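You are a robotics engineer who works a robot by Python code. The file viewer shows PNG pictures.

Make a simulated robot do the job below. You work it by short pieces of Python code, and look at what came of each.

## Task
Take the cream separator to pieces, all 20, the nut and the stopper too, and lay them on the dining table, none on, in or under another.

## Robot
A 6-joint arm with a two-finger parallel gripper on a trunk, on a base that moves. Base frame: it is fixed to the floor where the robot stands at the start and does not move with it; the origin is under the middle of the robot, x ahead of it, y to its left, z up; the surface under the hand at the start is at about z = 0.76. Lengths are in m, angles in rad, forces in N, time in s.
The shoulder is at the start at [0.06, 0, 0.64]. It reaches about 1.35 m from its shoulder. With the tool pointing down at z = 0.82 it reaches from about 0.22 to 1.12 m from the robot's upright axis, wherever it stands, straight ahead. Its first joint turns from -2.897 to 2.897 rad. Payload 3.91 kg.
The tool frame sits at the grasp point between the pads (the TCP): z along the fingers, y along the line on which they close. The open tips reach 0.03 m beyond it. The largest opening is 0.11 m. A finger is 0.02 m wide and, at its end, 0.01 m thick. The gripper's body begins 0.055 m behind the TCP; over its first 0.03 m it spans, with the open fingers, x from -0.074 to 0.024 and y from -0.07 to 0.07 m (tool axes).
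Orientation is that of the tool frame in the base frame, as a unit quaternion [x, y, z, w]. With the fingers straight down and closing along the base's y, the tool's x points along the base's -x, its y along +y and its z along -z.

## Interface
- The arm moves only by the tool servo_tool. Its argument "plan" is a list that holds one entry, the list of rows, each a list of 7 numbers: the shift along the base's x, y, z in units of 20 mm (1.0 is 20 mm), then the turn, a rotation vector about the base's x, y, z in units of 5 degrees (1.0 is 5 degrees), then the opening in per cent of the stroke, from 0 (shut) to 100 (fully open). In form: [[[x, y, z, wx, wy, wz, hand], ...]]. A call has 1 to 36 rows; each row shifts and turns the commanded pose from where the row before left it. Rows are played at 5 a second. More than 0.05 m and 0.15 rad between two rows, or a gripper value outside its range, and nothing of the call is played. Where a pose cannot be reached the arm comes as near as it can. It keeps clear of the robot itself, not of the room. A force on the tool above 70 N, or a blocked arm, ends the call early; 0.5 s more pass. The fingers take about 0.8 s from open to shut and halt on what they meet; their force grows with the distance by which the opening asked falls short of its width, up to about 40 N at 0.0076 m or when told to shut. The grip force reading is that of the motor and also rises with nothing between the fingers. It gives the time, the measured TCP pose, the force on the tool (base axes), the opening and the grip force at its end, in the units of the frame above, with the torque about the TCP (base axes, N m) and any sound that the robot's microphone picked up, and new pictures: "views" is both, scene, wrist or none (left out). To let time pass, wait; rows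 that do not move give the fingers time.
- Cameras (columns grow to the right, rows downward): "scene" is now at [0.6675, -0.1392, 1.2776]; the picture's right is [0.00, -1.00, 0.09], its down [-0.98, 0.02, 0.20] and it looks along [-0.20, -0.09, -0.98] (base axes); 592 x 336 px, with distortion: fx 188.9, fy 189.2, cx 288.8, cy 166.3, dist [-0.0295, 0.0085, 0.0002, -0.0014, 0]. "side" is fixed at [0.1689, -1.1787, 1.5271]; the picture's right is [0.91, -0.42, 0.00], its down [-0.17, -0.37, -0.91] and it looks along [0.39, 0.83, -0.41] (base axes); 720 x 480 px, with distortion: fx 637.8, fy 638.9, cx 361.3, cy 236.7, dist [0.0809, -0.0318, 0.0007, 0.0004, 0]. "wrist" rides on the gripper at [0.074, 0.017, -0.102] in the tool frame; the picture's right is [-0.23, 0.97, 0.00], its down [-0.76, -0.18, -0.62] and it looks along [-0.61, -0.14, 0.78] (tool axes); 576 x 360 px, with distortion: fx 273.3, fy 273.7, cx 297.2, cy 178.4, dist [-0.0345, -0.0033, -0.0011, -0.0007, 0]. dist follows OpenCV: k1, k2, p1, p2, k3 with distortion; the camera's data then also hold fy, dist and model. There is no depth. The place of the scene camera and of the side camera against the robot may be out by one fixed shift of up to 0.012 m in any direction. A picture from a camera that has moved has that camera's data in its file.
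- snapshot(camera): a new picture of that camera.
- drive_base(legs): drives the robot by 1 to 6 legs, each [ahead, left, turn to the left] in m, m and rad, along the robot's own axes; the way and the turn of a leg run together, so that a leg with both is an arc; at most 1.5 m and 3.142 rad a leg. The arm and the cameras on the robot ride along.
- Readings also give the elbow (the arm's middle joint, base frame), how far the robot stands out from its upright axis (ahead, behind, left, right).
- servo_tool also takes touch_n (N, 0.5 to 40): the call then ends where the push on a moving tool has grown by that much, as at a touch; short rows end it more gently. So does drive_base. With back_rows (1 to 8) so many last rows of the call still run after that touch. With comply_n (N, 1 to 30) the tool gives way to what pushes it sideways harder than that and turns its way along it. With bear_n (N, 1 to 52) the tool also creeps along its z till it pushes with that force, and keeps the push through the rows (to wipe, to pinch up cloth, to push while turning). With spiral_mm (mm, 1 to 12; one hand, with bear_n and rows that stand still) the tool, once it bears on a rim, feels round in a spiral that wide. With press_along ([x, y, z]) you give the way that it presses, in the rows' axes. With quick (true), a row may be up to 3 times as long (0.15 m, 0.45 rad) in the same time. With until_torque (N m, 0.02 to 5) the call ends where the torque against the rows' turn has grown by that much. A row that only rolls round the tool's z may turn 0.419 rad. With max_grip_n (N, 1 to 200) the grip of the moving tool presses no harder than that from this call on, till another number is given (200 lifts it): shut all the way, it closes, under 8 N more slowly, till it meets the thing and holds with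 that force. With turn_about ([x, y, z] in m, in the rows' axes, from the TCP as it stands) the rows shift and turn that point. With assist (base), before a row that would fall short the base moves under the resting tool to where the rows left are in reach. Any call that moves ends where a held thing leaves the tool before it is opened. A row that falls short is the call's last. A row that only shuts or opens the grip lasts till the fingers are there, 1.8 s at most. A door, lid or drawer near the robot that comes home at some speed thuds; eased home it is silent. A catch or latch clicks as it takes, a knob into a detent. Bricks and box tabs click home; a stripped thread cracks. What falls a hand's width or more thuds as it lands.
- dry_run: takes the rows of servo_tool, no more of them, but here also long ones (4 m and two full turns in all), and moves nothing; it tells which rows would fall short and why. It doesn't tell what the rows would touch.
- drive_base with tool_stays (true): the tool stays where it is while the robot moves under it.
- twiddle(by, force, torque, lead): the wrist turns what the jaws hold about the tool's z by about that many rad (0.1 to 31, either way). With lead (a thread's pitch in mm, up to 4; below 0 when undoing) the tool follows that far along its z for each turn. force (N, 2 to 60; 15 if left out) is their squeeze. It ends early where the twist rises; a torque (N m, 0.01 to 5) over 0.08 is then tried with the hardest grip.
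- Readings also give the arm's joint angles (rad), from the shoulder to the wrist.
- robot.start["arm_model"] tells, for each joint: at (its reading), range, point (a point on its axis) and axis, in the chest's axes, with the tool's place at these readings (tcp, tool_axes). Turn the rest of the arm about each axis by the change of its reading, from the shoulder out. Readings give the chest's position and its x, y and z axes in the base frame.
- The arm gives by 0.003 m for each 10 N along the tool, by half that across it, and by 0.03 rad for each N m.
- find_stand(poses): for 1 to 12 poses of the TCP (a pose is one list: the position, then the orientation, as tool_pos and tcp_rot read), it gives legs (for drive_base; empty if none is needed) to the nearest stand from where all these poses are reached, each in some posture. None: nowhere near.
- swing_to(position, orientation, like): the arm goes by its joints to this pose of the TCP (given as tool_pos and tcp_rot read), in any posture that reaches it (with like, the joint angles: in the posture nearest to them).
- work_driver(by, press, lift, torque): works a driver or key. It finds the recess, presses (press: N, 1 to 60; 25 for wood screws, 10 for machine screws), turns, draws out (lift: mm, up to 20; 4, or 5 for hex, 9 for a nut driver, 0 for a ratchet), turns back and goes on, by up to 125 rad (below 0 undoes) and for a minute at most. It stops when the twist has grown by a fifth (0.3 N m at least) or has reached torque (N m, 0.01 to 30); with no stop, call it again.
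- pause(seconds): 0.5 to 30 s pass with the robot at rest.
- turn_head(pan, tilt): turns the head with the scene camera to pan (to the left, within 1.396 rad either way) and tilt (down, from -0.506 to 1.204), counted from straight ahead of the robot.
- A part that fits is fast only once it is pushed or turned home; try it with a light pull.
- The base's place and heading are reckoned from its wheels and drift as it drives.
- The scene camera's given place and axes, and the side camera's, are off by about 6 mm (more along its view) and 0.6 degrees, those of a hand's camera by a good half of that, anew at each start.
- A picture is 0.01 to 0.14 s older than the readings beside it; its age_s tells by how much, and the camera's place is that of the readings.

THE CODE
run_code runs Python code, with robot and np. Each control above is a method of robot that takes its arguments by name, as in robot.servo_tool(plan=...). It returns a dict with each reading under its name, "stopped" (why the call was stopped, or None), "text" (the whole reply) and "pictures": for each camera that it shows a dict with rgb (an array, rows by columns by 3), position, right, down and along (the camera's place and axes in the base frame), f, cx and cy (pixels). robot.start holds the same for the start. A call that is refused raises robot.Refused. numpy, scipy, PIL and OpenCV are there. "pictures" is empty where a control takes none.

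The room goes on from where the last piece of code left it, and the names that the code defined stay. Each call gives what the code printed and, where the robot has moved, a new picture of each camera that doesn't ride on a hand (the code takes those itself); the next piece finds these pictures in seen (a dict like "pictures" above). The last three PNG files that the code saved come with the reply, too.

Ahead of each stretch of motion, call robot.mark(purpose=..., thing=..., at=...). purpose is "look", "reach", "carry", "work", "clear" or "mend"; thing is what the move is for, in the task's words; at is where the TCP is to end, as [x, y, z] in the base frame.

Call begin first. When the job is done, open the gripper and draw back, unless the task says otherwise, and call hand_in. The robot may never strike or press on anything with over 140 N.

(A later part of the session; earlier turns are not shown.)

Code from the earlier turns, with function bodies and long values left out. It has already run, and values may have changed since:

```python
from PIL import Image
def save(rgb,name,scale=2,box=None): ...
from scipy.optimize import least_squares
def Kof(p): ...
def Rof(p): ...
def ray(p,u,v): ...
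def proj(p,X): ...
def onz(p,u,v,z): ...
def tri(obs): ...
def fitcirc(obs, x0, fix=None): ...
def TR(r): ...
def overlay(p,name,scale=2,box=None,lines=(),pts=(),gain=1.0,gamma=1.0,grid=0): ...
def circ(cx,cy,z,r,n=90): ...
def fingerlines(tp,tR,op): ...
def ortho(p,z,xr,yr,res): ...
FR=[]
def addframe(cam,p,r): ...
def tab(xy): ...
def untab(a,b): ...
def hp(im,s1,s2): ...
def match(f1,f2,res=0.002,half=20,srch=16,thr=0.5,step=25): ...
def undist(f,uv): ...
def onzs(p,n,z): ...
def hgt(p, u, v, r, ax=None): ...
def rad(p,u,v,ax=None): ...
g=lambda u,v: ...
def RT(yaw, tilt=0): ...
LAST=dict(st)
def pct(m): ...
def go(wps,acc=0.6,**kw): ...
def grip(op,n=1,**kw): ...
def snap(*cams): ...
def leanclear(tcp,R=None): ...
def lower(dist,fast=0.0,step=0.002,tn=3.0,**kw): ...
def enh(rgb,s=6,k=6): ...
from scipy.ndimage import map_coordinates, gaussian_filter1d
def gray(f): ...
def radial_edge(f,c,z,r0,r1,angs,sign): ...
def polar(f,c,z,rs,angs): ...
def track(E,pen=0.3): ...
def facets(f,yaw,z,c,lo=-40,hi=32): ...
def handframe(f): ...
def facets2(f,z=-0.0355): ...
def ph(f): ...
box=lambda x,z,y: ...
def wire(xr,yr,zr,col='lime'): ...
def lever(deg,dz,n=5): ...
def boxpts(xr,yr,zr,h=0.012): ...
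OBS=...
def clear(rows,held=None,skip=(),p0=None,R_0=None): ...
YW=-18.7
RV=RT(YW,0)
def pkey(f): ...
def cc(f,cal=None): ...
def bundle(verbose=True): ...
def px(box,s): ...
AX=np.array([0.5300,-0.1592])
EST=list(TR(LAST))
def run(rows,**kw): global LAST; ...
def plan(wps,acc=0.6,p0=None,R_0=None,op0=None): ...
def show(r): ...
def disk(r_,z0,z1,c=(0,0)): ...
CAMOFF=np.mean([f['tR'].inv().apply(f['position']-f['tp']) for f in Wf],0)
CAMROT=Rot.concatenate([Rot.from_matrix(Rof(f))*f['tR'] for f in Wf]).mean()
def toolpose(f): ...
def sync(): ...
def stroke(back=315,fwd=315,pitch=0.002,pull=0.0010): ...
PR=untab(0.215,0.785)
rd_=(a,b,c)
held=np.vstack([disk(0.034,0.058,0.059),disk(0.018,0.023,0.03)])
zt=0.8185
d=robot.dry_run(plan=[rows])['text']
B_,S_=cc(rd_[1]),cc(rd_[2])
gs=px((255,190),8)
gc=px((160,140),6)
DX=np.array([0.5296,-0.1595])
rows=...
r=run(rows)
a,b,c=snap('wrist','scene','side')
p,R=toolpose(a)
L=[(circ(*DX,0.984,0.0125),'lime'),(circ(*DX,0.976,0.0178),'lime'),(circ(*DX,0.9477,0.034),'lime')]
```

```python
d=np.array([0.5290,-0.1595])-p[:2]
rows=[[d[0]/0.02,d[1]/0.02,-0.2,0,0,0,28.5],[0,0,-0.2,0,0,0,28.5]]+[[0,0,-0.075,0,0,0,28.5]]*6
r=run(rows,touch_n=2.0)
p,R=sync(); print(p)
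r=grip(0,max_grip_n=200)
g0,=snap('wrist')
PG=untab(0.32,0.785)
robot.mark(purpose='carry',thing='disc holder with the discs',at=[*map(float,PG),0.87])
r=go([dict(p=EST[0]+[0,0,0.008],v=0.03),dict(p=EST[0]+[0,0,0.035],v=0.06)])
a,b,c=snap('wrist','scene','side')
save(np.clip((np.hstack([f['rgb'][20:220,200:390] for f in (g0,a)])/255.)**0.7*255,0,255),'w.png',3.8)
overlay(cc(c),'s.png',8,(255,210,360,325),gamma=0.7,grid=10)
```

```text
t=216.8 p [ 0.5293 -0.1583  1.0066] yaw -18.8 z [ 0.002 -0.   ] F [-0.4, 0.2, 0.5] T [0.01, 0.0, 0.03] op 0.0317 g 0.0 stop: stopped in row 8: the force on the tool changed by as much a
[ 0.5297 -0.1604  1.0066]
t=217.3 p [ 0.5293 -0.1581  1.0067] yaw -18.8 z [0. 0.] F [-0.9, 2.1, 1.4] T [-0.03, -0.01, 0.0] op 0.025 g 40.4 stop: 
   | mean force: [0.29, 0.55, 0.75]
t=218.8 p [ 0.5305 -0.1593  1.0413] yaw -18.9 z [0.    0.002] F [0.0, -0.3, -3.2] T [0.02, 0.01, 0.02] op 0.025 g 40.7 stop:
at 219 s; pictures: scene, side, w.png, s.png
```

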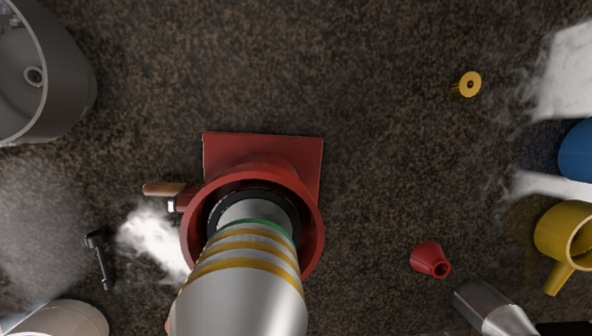

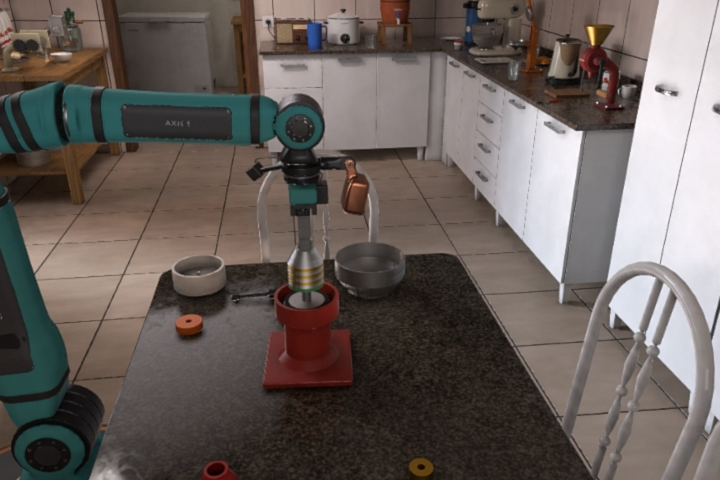

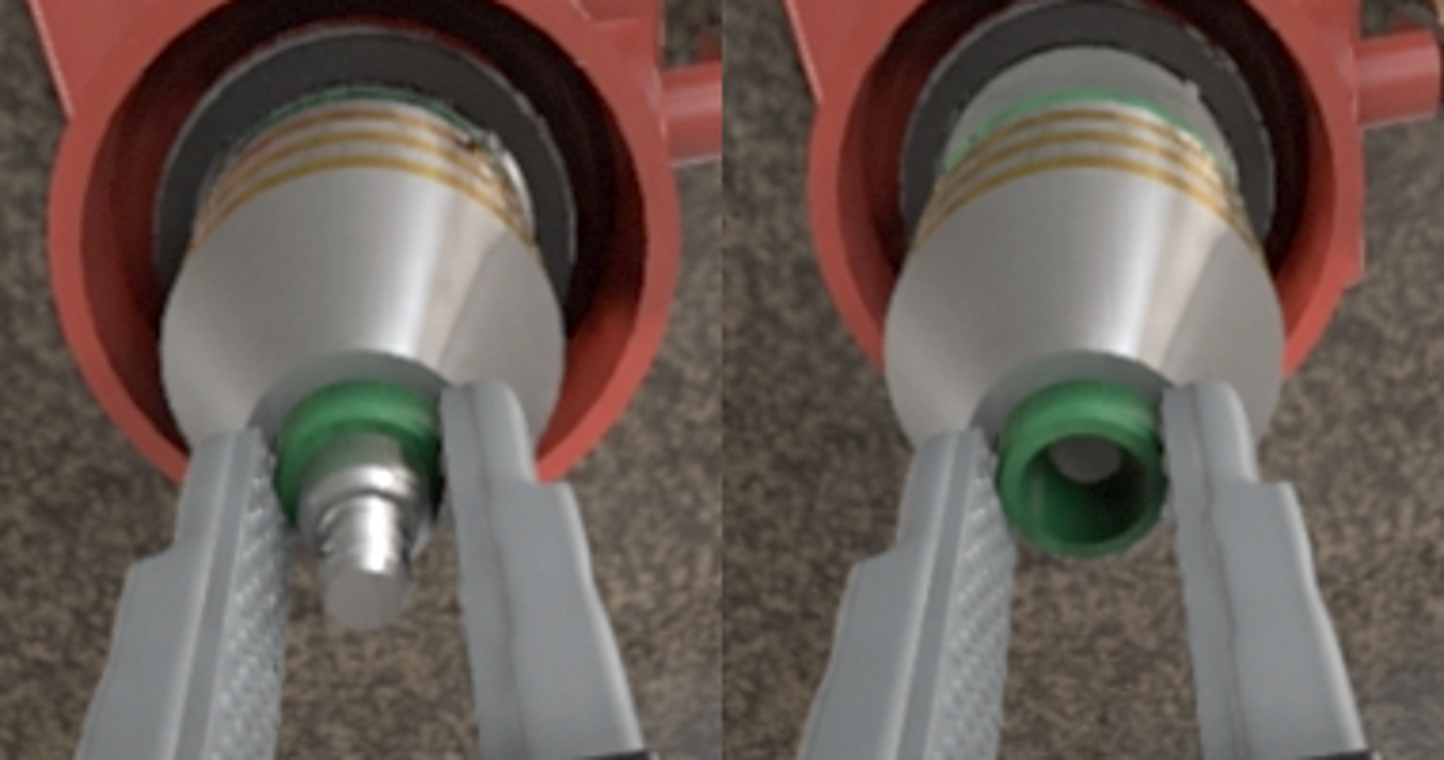

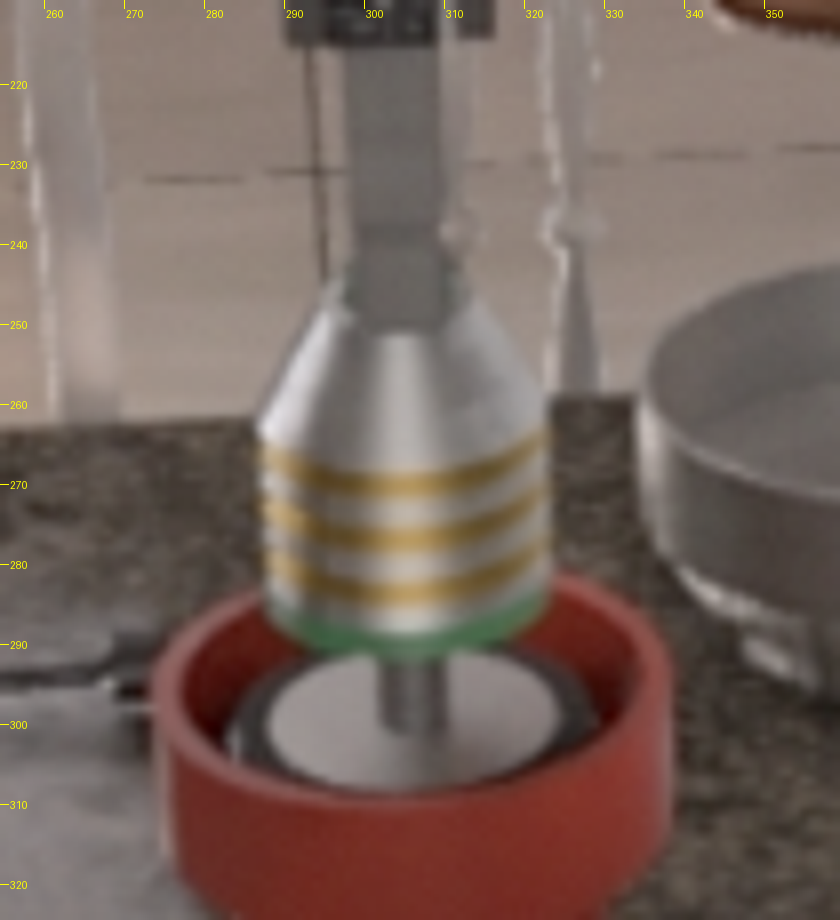

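```python
del OBS['drum']; OBS['post']=(*AX,0.009,1.01)
p=EST[0]; held=np.vstack([disk(0.034,0.058,0.108),disk(0.018,0.03,0.108)])
zt=0.867
r=go([dict(p=p+[0,0,0.095],v=0.10)])
a,b,c=snap('wrist','scene','side'); gr_=(a,b,c)
p,R=sync()
rows=plan([dict(p=p+[-0.012,-0.03,0.010],v=0.15,b=0.025),dict(p=[*(PG+0.12*(p[:2]-PG)),1.08],v=0.2,b=0.10),dict(p=[*PG,zt+0.07],v=0.2,b=0.05),dict(p=[*PG,zt+0.010],v=0.12)],acc=0.5)
print(len(rows),clear(rows,held));d=robot.dry_run(plan=[rows])['text']; print(d)
if d.startswith('every') and clear(rows,held)[0][1]>0.012 and r['ft_force'][2]<-1.5:
    r=run(rows); r=lower(0.016,fast=0.004,tn=2.5)
    a,b=snap('wrist','scene'); overlay(cc(a),'w.png',2,None,gamma=0.8); print(toolpose(a)[0])
overlay(cc(gr_[2]),'s.png',8,(255,190,360,325),gamma=0.7,grid=10)
```

```text
t=220.5 p [ 0.5318 -0.1589  1.1336] yaw -18.9 z [0.    0.002] F [0.1, -0.5, -4.4] T [-0.01, -0.02, 0.0] op 0.025 g 40.4 stop: 
16 [(('held', 'post'), 0.018, 0), (('held', 'red'), 0.039, 14), (('fing', 'red'), 0.08, 15), (('fing', 'post'), 0.095, 0)]
every row is in reach
t=224.0 p [ 0.3861 -0.4425  0.8782] yaw -18.9 z [0.    0.002] F [-0.4, 0.1, -4.0] T [-0.01, 0.0, 0.0] op 0.025 g 39.5 stop: 
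t=225.9 p [ 0.3878 -0.4416  0.8661] yaw -18.9 z [ 0.002 -0.   ] F [-0.7, -1.1, -1.3] T [-0.09, -0.02, -0.01] op 0.025 g 40.1 stop: stopped in row 7: the force on the tool changed by as much a
[ 0.3872 -0.4414  0.8663]
at 226 s; pictures: scene, side, w.png, s.png
```

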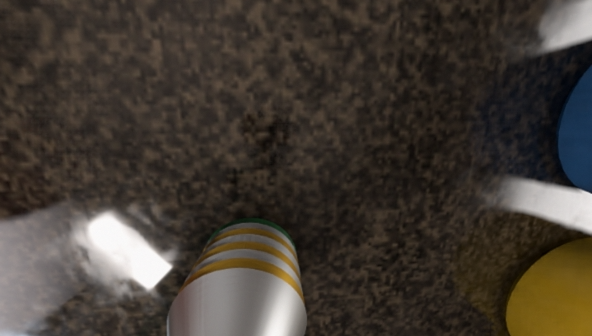

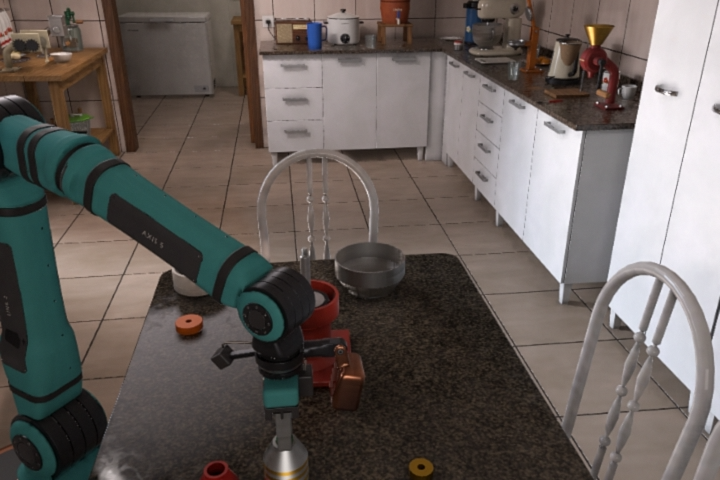

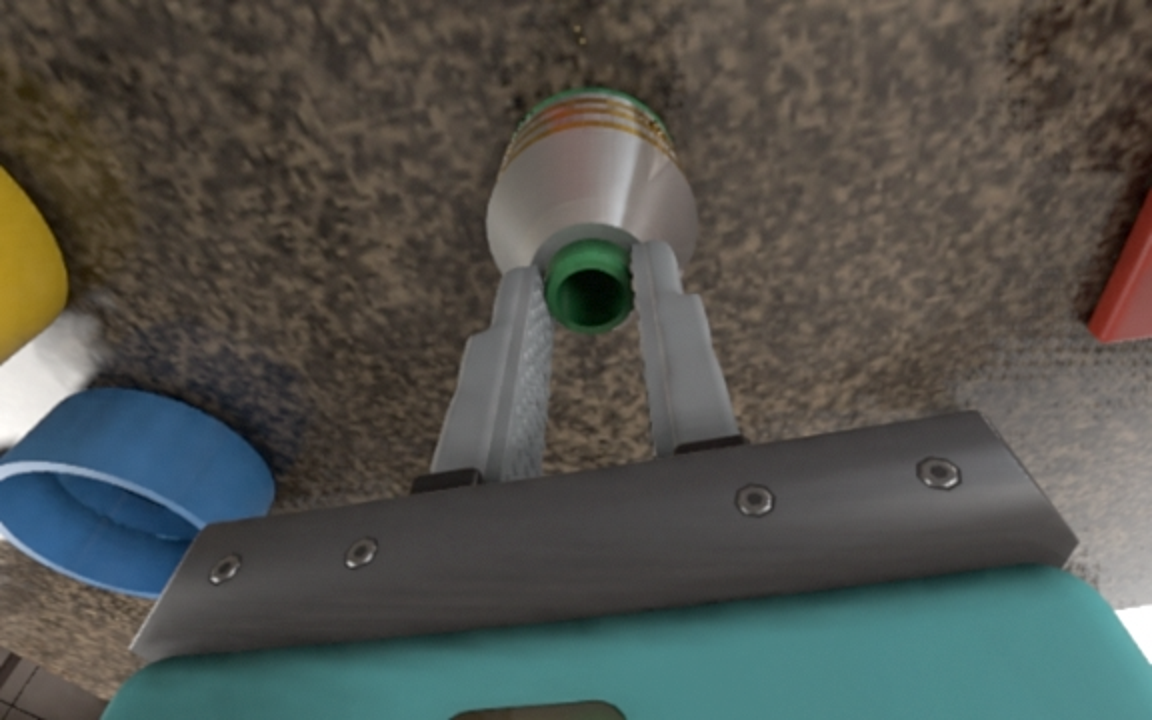

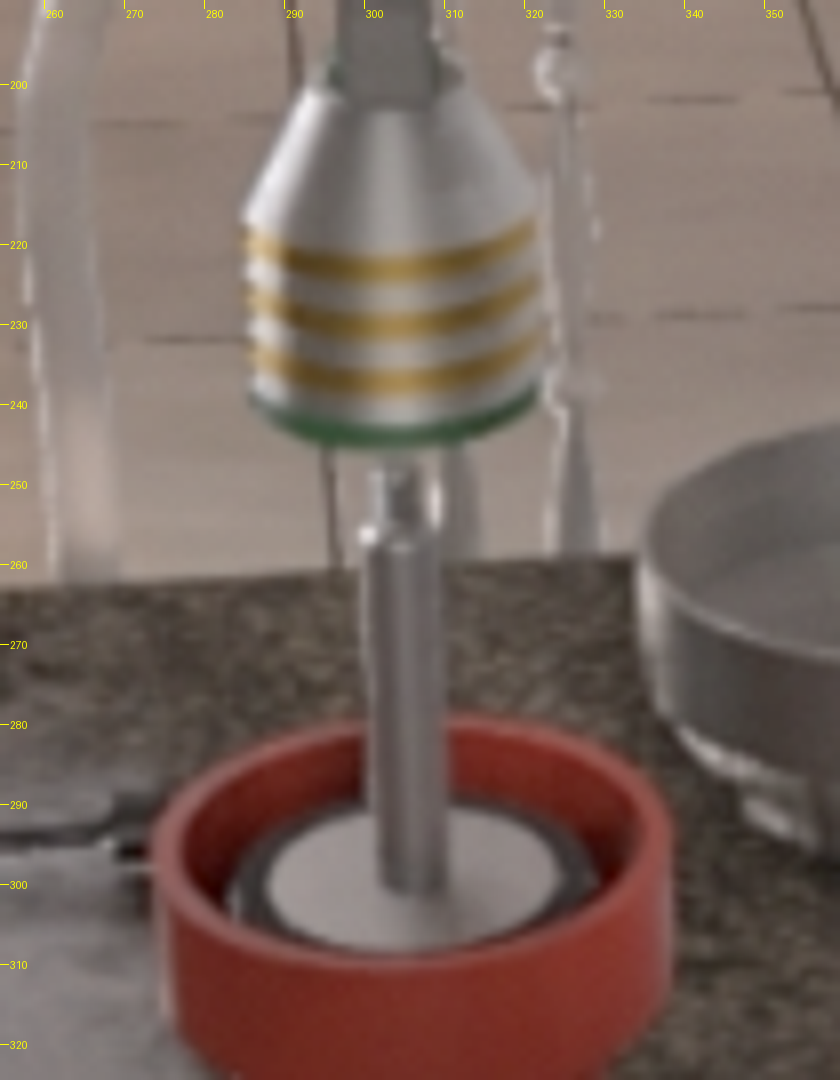

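```python
GC=np.array([0.3873,-0.4415])
RIMS=[0.8073-0.00688*k for k in range(7)]
robot.mark(purpose='reach',thing='disc 1',at=[*map(float,GC),RIMS[0]+0.0268])
p,R=sync()
rows=[[0,0,-0.02,0,0,0,0.0],[0,0,0.02,0,0,0,74.0],[0,0,0,0,0,0,74.0]]+plan([dict(p=[*GC,RIMS[0]+0.0268],R=RV,op=74,v=0.08)],op0=74)
r=run(rows)
a,b,c=snap('wrist','scene','side'); p,R=toolpose(a); print(p,p[2]-0.03-RIMS[0])
L=[(circ(*GC,z,0.034),'lime') for z in RIMS[:3]]+[(circ(*GC,0.8425,0.0125),'lime')]
overlay(cc(a),'w.png',5,(170,40,420,230),L+fingerlines(p,R,r['opening']),gamma=0.7)
overlay(cc(c),'s.png',12,(250,410,325,480),L+fingerlines(p,R,r['opening'])[2:],gamma=0.7)
```

```text
t=227.9 p [ 0.3856 -0.4413  0.8338] yaw -18.9 z [0. 0.] F [0.2, -0.1, 0.1] T [-0.01, 0.01, -0.02] op 0.0815 g 0.1 stop: 
[ 0.3865 -0.4415  0.8341] -0.003193999475181397
at 228 s; pictures: scene, side, w.png, s.png
```

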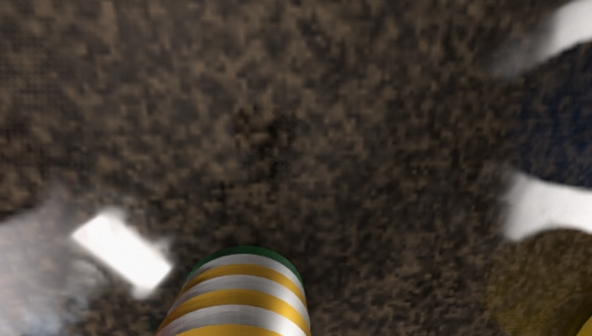

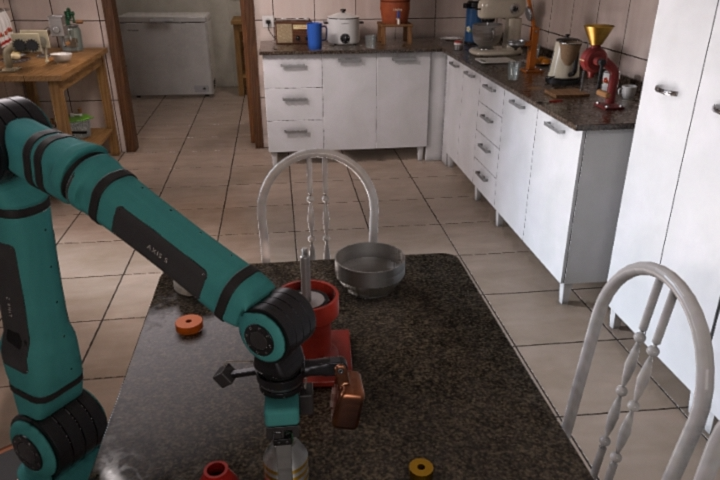

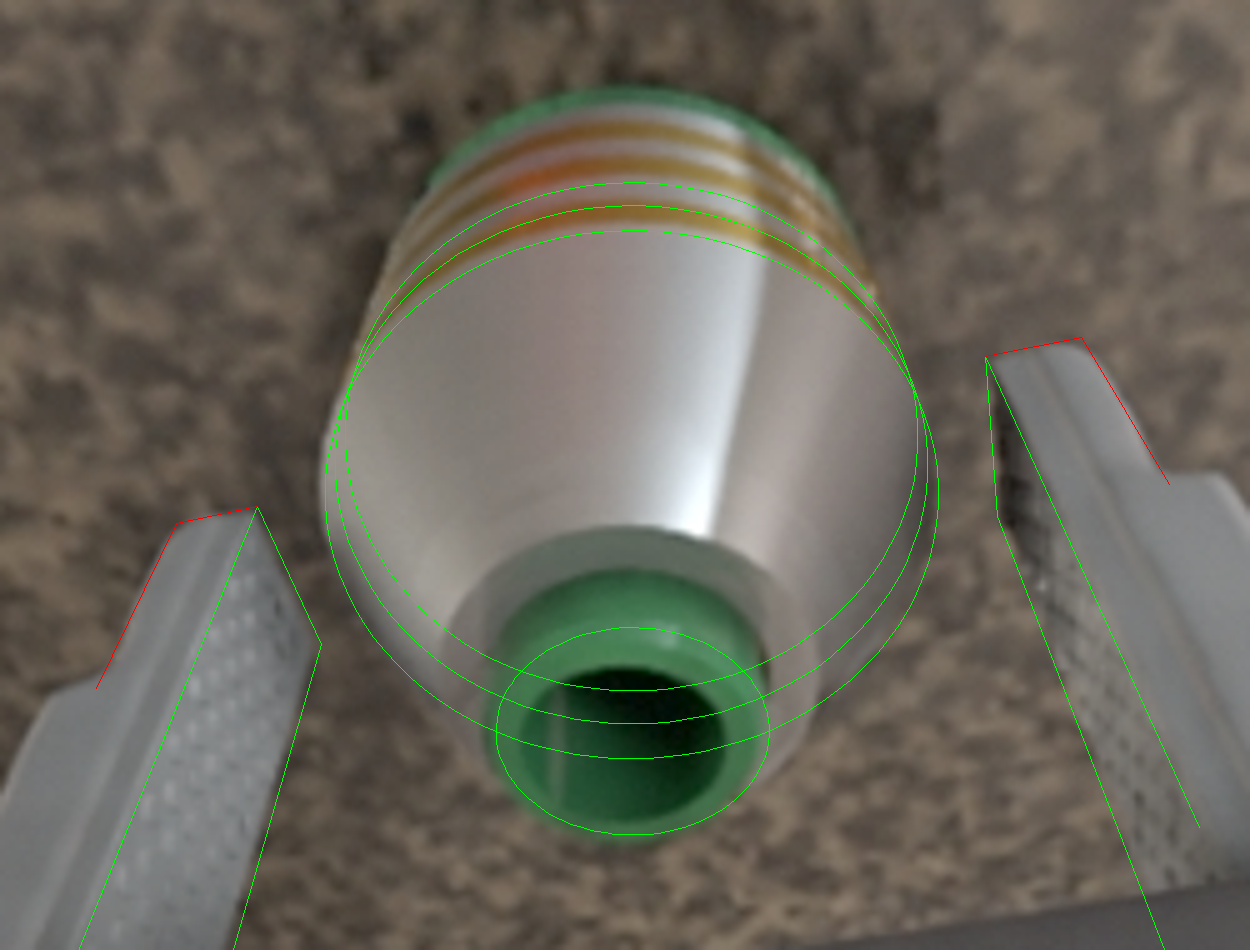

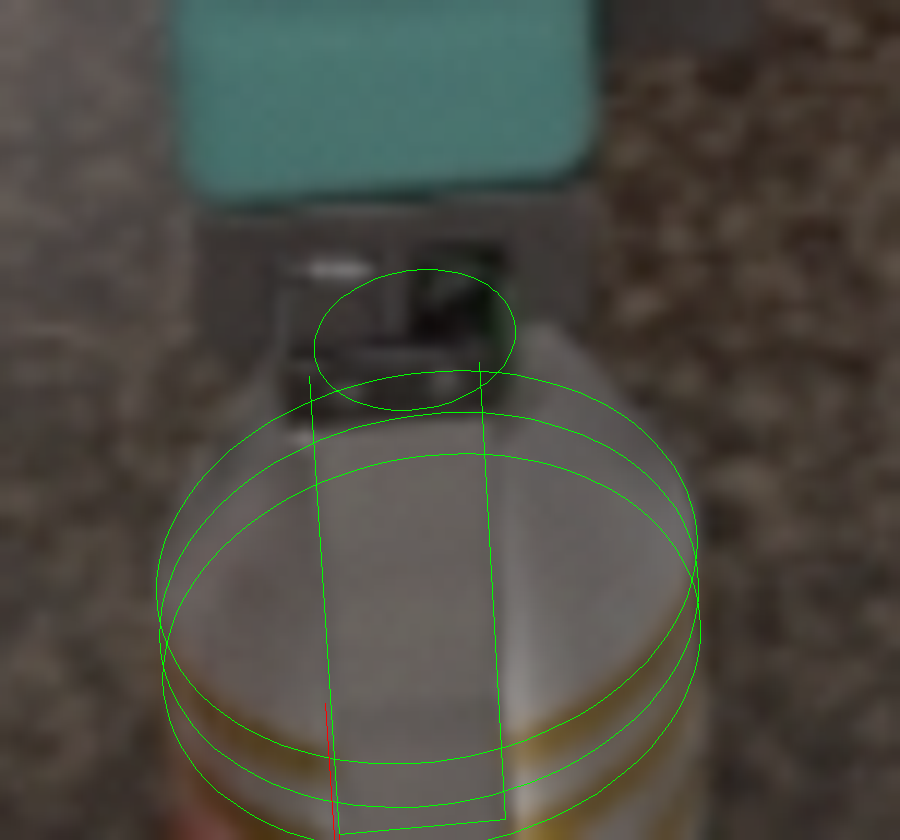

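```python
SL=[untab(*s) for s in [(0.425,0.895),(0.32,0.895),(0.215,0.895),(0.425,0.785),(0.425,0.675),(0.32,0.675),(0.215,0.675)]]
r=grip(0,max_grip_n=15)
robot.mark(purpose='carry',thing='disc 1',at=[*map(float,SL[0]),0.7905])
p=EST[0]
r=go([dict(p=p+[0,0,0.008],v=0.04),dict(p=[p[0],p[1],0.888],v=0.10)])
a,b,c=snap('wrist','scene','side')
overlay(cc(a),'w.png',4,(170,0,430,230),gamma=0.7)
overlay(cc(b),'c.png',4,(130,160,380,336),gamma=0.7)
```

```text
t=229.7 p [ 0.3856 -0.4418  0.834 ] yaw -18.9 z [-0.001  0.004] F [0.0, 0.6, 3.2] T [0.0, -0.02, 0.05] op 0.0672 g 12.3 stop: 
   | mean force: [-0.03, 0.21, 0.6]
t=231.5 p [ 0.3863 -0.441   0.8885] yaw -18.9 z [0.001 0.004] F [-0.3, 0.8, 0.6] T [-0.02, -0.01, -0.05] op 0.0672 g 12.0 stop:
at 232 s; pictures: scene, side, w.png, c.png
```

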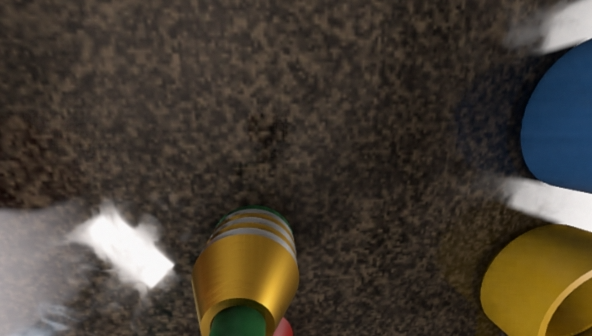

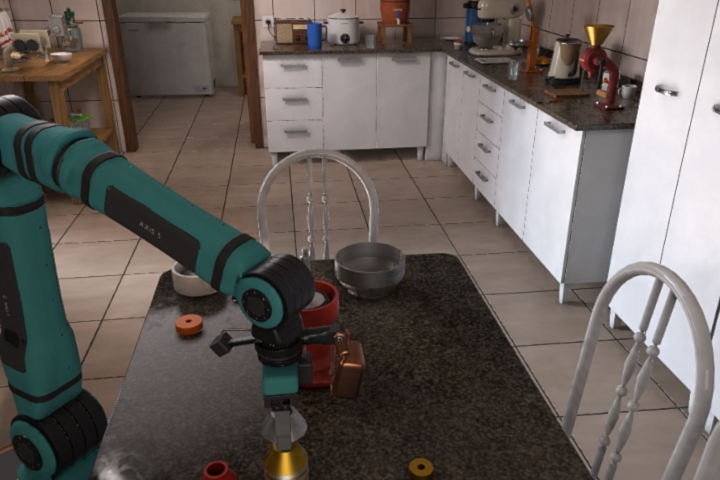

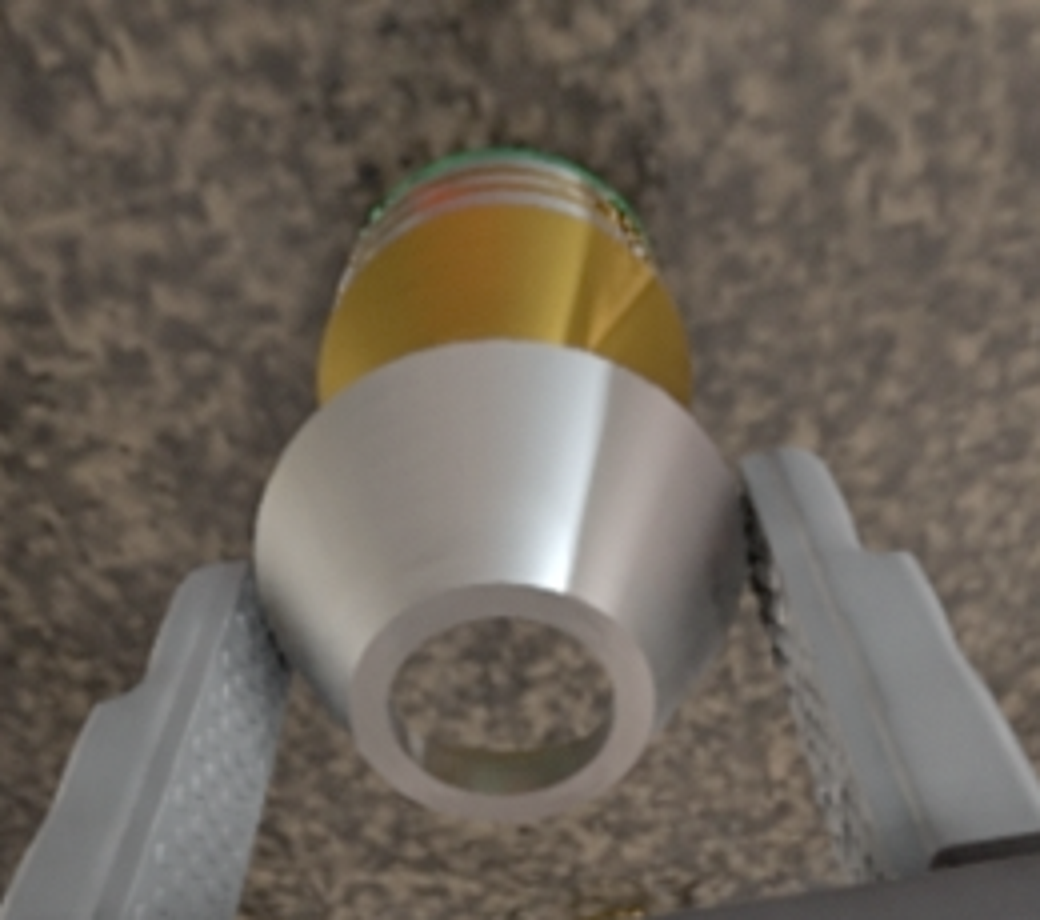

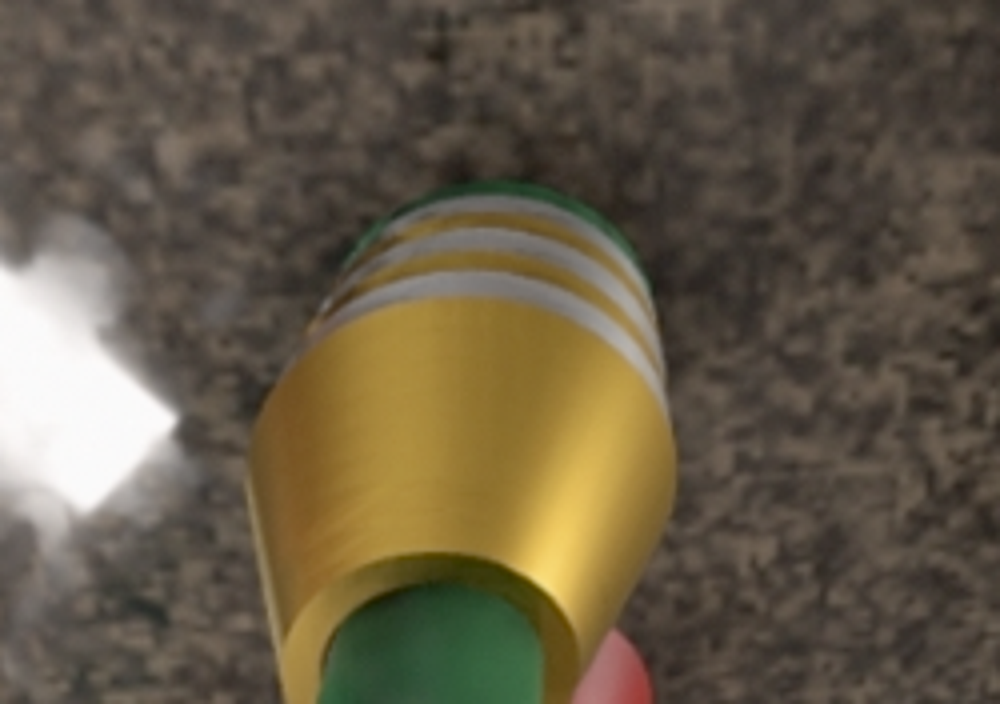

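```python
OBS['green']=(*GC,0.0135,0.843)
heldD=np.vstack([disk(0.034,0.026,0.028),disk(0.018,-0.002,0.0)])
def put(k,lifted=False):
    p=EST[0]; T=SL[k]; u=(T-p[:2])/np.linalg.norm(T-p[:2])
    w=[] if lifted else [dict(p=p+[0,0,0.008],v=0.04),dict(p=[p[0],p[1],0.900],v=0.13,b=0.014)]
    w+=[dict(p=[*T,0.897 if not lifted else 0.889],v=0.16,b=0.035),dict(p=[*T,0.7955],v=0.13)]
    rows=plan(w)
    r=run(rows)
    if r['stopped'] or r['opening']<0.06: return None
    r=run([[0,0,-0.075,0,0,0,0.0]]*6,touch_n=2.0)
    a,=snap('wrist'); print('   placed at',toolpose(a)[0]); return a
def fetch(k):
    # let go of disc k-1 and go to disc k
    p,R=sync()
    robot.mark(purpose='clear',thing='disc %d'%k,at=[float(p[0]),float(p[1]),0.85])
    r=run([[0,0,0.02,0,0,0,74.0],[0,0,0,0,0,0,74.0]])
    a,=snap('wrist')
    zg=RIMS[k]+0.0270
    robot.mark(purpose='reach',thing='disc %d'%(k+1),at=[*map(float,GC),zg])
    p,R=sync()
    rows=plan([dict(p=[p[0],p[1],0.893],op=74,v=0.16,b=0.035),dict(p=[*GC,0.893],R=RV,v=0.16,b=0.02),dict(p=[*GC,zg],v=0.11)])
    r=run(rows)
    f,b=snap('wrist','scene'); p,R=toolpose(f); print('   at',p,'tips under rim %.4f'%(RIMS[k]-p[2]+0.03), 'reading %.4f'%(RIMS[k]-r['tool_pos'][2]+0.03))
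    return a,f
a_put=put(0,lifted=True)
a_rel,f=fetch(1)
OBS['d0']=(*SL[0],0.034,0.79)
save(np.clip((np.hstack([q['rgb'][20:240,170:420] for q in (a_put,a_rel)])/255.)**0.7*255,0,255),'w0.png',2.8)
p,R=toolpose(f)
L=[(circ(*GC,z,0.034),'lime') for z in RIMS[1:3]]+[(circ(*GC,0.8425,0.0125),'lime')]
overlay(cc(f),'w.png',4,(170,40,420,240),L+fingerlines(p,R,LAST['opening']),gamma=0.7)
```

```text
t=234.2 p [ 0.452  -0.5763  0.7959] yaw -18.9 z [-0.001  0.004] F [-0.5, -0.7, -0.5] T [-0.02, 0.0, 0.0] op 0.0672 g 11.9 stop: 
t=235.9 p [ 0.4529 -0.5771  0.7916] yaw -18.9 z [-0.002  0.   ] F [-0.8, -0.8, -0.7] T [0.01, 0.03, -0.05] op 0.0672 g 11.8 stop: stopped in row 6: the force on the tool changed by as much a
   placed at [ 0.4529 -0.5776  0.7892]
t=236.7 p [ 0.4527 -0.5776  0.7921] yaw -18.9 z [-0.004  0.003] F [0.1, -0.2, 0.4] T [0.03, 0.02, -0.02] op 0.0817 g 0.1 stop: 
t=239.9 p [ 0.3857 -0.4384  0.8275] yaw -18.9 z [-0.004  0.003] F [-0.1, 0.1, 0.1] T [0.0, -0.01, -0.02] op 0.0817 g 0.1 stop: 
   at [ 0.3861 -0.4401  0.8287] tips under rim 0.0017 reading 0.0029
at 240 s; pictures: scene, side, w0.png, w.png
```

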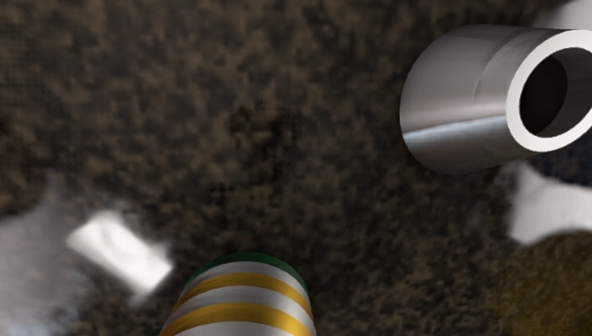

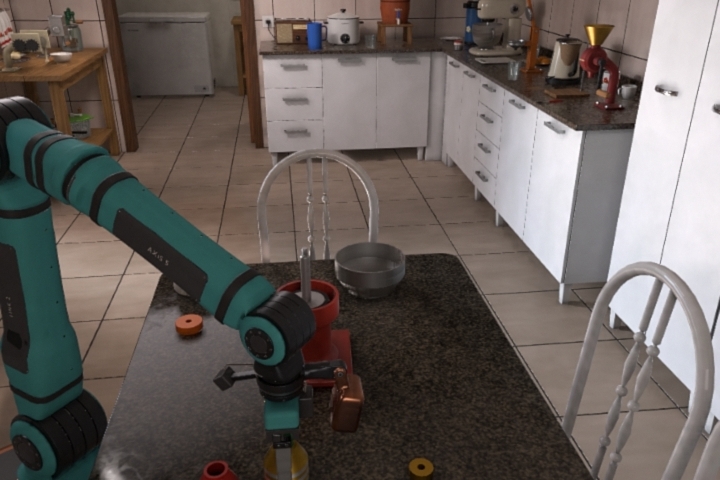

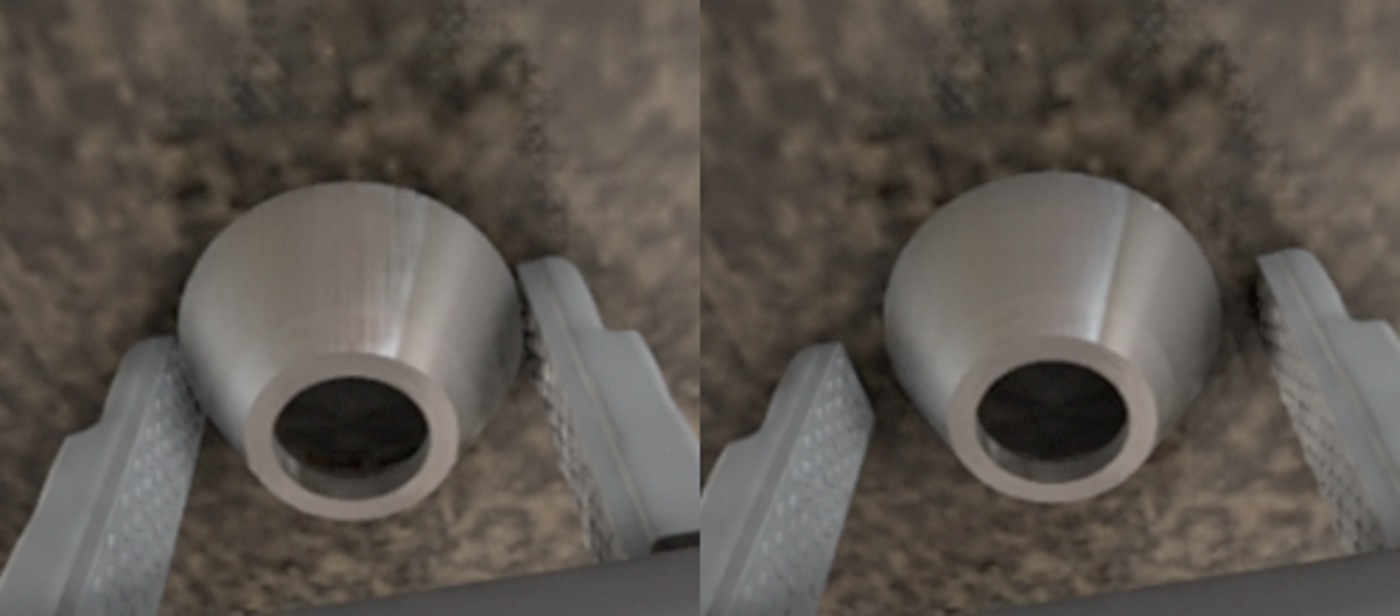

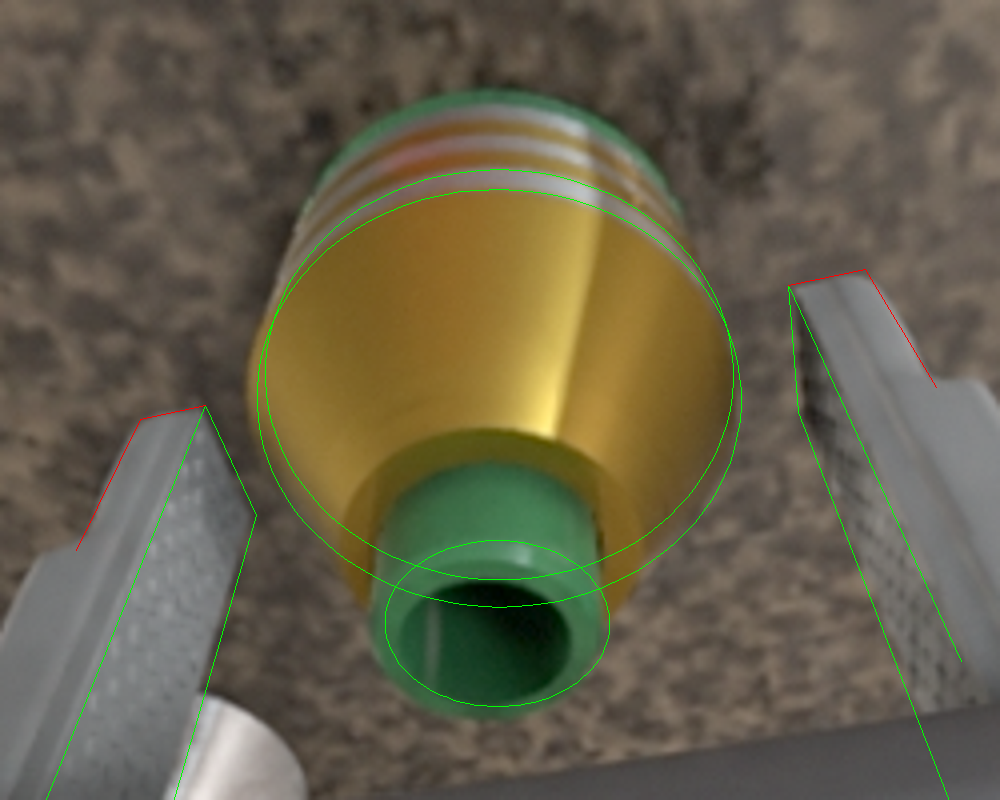

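```python
def handcam(f,p,R):
    # wrist picture f as seen from tool pose p,R (rigid mount, calibrated)
    q=dict(f); q['position']=p+R.apply(CAMOFF); q['right'],q['down'],q['along']=(CAMROT*R.inv()).as_matrix(); q['tp']=np.array([9,9,9.]); return cc(q)
def edgepts(f,cam,c,z,r_,lo,hi,w=0.0016,n=25):
    I=np.log(np.asarray(f['rgb']).astype(float)+12); out=[]
    for t in np.radians(np.linspace(lo,hi,n)+YW):
        uv0=proj(cam,[[c[0]+r_*np.cos(t),c[1]+r_*np.sin(t),z],[c[0]+r_*np.cos(t+0.01),c[1]+r_*np.sin(t+0.01),z]])
        tn=uv0[1]-uv0[0]; tn/=np.linalg.norm(tn); nn=np.array([-tn[1],tn[0]])
        s=np.arange(-4,4.01,0.1); P=uv0[0]+s[:,None]*nn
        V=np.stack([np.mean([map_coordinates(I[...,k],[P[:,1]+j*tn[1],P[:,0]+j*tn[0]],order=1,mode='nearest') for j in (-1,0,1)],0) for k in range(3)],-1)
        g=np.linalg.norm(gaussian_filter1d(V,6,axis=0,order=1),axis=1); m=abs(s)<=w*1700
        i=np.where(m)[0][g[m].argmax()]
        if m[i-1] and m[i+1]: out.append((t,P[i],g[i]*10))
    return out
def stackfit(f,k,c0=None,geo=None,verbose=False):
    p,R=toolpose(f); R=RT(np.degrees(np.arctan2(-R.apply([0,1,0])[0],R.apply([0,1,0])[1])),0) if False else R
    geo=geo or GEO
    circs=[(RIMS[j],0.034,135,225,0.0013) for j in range(k,min(k+1,7))]+[(RIMS[k],0.034,235,275,0.002),(RIMS[k],0.034,85,125,0.002),(RIMS[k]+geo['h'],geo['ra'],120,240,0.002),(geo['zt'],geo['ri'],120,240,0.002)]
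    x=np.zeros(3)
    for it in range(3):
        cam=handcam(f,p+x,R); E=[(z,r_,edgepts(f,cam,GC,z,r_,lo,hi,w if it==0 else 0.0011)) for z,r_,lo,hi,w in circs]
        def res(x):
            cam=handcam(f,p+x,R); o=[]
            for z,r_,e in E:
                if not e: continue
                t=np.array([q[0] for q in e]);P=np.array([q[1] for q in e])
                a0=proj(cam,np.c_[GC[0]+r_*np.cos(t),GC[1]+r_*np.sin(t),np.full(len(t),z)]);a1=proj(cam,np.c_[GC[0]+r_*np.cos(t+.01),GC[1]+r_*np.sin(t+.01),np.full(len(t),z)])
                tn=(a1-a0)/np.linalg.norm(a1-a0,axis=1)[:,None]; o.append((P-a0)[:,0]*-tn[:,1]+(P-a0)[:,1]*tn[:,0])
            return o
        s=least_squares(lambda x:np.concatenate(res(x)),x,loss='soft_l1',f_scale=0.4,x_scale=0.001); x=s.x
    if verbose: print([ (len(o),round(float(np.median(o)),2)) for o in res(x)])
    q=p+x
    return R.inv().apply(np.r_[GC,RIMS[k]]-q),q,cam,circs
GEO=dict(h=0.0285,ra=0.0180,zt=0.8432,ri=0.0095)
f1=[q for q in FR if q['cam']=='wrist' and abs(q['tp'][2]-0.8338)<1e-4][0]
ims=[]
for q,k in ((f1,0),(f,1)):
    h,pq,cam,circs=stackfit(q,k,verbose=True); print(k,'rim in hand',h,pq)
    overlay(cam,'t.png',4,(215,50,375,230),[(circ(*GC,z,r_),'lime') for z,r_,*_ in circs],gamma=0.6); ims.append(np.array(Image.open('t.png')))
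Image.fromarray(np.hstack(ims)).save('w.png')
```

```text
[(24, 0.38), (22, -0.06), (25, -0.17), (25, -0.04), (10, -0.51)]
0 rim in hand [0.0004 0.0001 0.026 ] [ 0.3876 -0.4418  0.8333]
[(24, 0.08), (24, 0.04), (25, -0.16), (25, 0.09), (9, -0.92)]
1 rim in hand [-0.0011 -0.0018  0.0271] [ 0.3869 -0.4395  0.8275]
at 240 s; pictures: t.png, w.png
```

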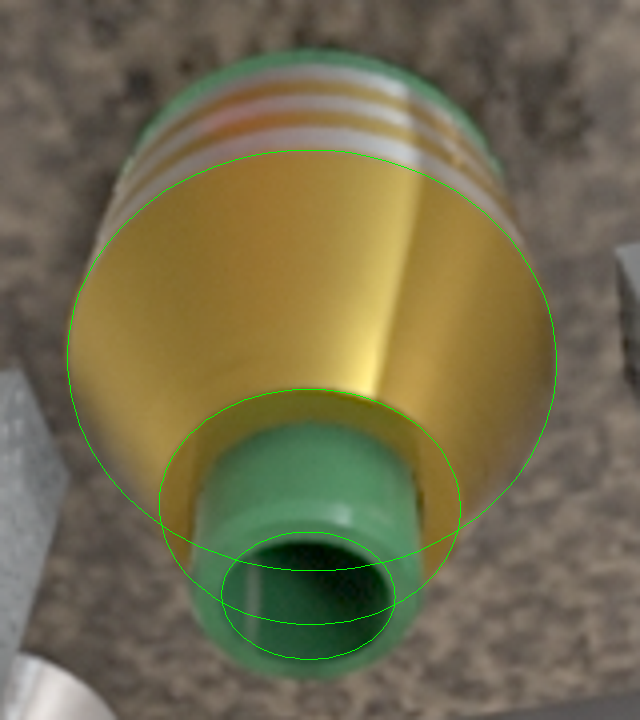

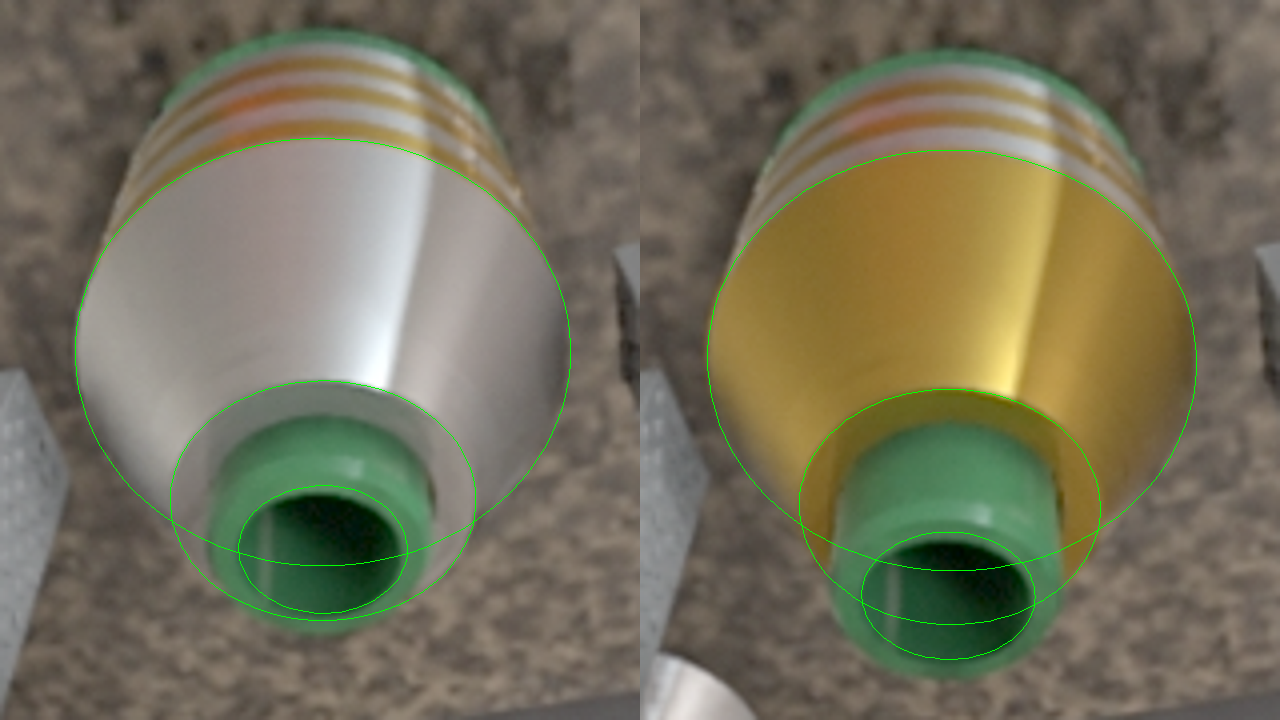

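```python
GEO['zt']=0.8445
def grab(k,f):
    h,q,cam,circs=stackfit(f,k); R=EST[1]
    d=R.apply(h-np.array([0,0,0.0266])); print('   rim in hand',h)
    assert np.linalg.norm(d)<0.0045,d
    r=run([[*(d/0.02),0,0,0,0.0]],max_grip_n=15)
    EST[0]=q+d
    robot.mark(purpose='carry',thing='disc %d'%(k+1),at=[*map(float,SL[k]),0.7905])
    return r
def fetch(k):
    p=EST[0]
    robot.mark(purpose='clear',thing='disc %d'%k,at=[float(p[0]),float(p[1]),0.85])
    r=run([[0,0,0.02,0,0,0,74.0],[0,0,0,0,0,0,74.0]])
    a,=snap('wrist')
    zg=RIMS[k]+0.0270
    robot.mark(purpose='reach',thing='disc %d'%(k+1),at=[*map(float,GC),zg])
    p,R=toolpose(a); p=(p+np.array(r['tool_pos']))/2; p[2]=0.5*p[2]+0.5*0.7900; EST[:]=[p,R]
    rows=plan([dict(p=[p[0],p[1],0.893],op=74,v=0.16,b=0.035),dict(p=[*GC,0.893],R=RV,v=0.16,b=0.02),dict(p=[*GC,zg],v=0.11)])
    r=run(rows)
    f,b=snap('wrist','scene'); return a,f
def panel(fs,name='w.png'):
    save(np.clip((np.hstack([q['rgb'][20:250,190:410] for q in fs])/255.)**0.7*255,0,255),name,min(2.5,1500/220/len(fs)))
r=grab(1,f)
assert 0.065<r['opening']<0.069
a_put=put(1)
a_rel,f=fetch(2)
panel([a_put,a_rel,f]); print(stackfit(f,2)[0])
```

```text
rim in hand [-0.0011 -0.0019  0.027 ]
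t=241.4 p [ 0.3853 -0.4432  0.8284] yaw -18.9 z [0.001 0.004] F [0.3, -0.9, 1.3] T [-0.01, -0.02, -0.02] op 0.067 g 11.0 stop: 
t=244.5 p [ 0.3529 -0.5465  0.795 ] yaw -18.9 z [ 0.001 -0.004] F [-0.6, 0.4, -0.8] T [-0.03, -0.01, 0.0] op 0.0669 g 11.8 stop: 
t=246.2 p [ 0.3526 -0.5463  0.7894] yaw -18.9 z [ 0.002 -0.002] F [1.6, 0.4, 1.9] T [-0.02, 0.03, 0.0] op 0.0669 g 12.3 stop: stopped in row 6: the force on the tool changed by as much a
   placed at [ 0.354  -0.5456  0.7903]
t=247.0 p [ 0.3532 -0.546   0.7913] yaw -18.9 z [-0.    -0.002] F [0.3, 0.3, -0.6] T [-0.02, 0.01, -0.01] op 0.082 g 0.0 stop: 
t=249.9 p [ 0.3858 -0.4428  0.8207] yaw -18.5 z [-0.001 -0.004] F [0.5, -0.6, 0.2] T [0.03, 0.02, -0.02] op 0.082 g 0.1 stop: 
[0.0015 0.0013 0.0265]
at 250 s; pictures: scene, side, w.png
```

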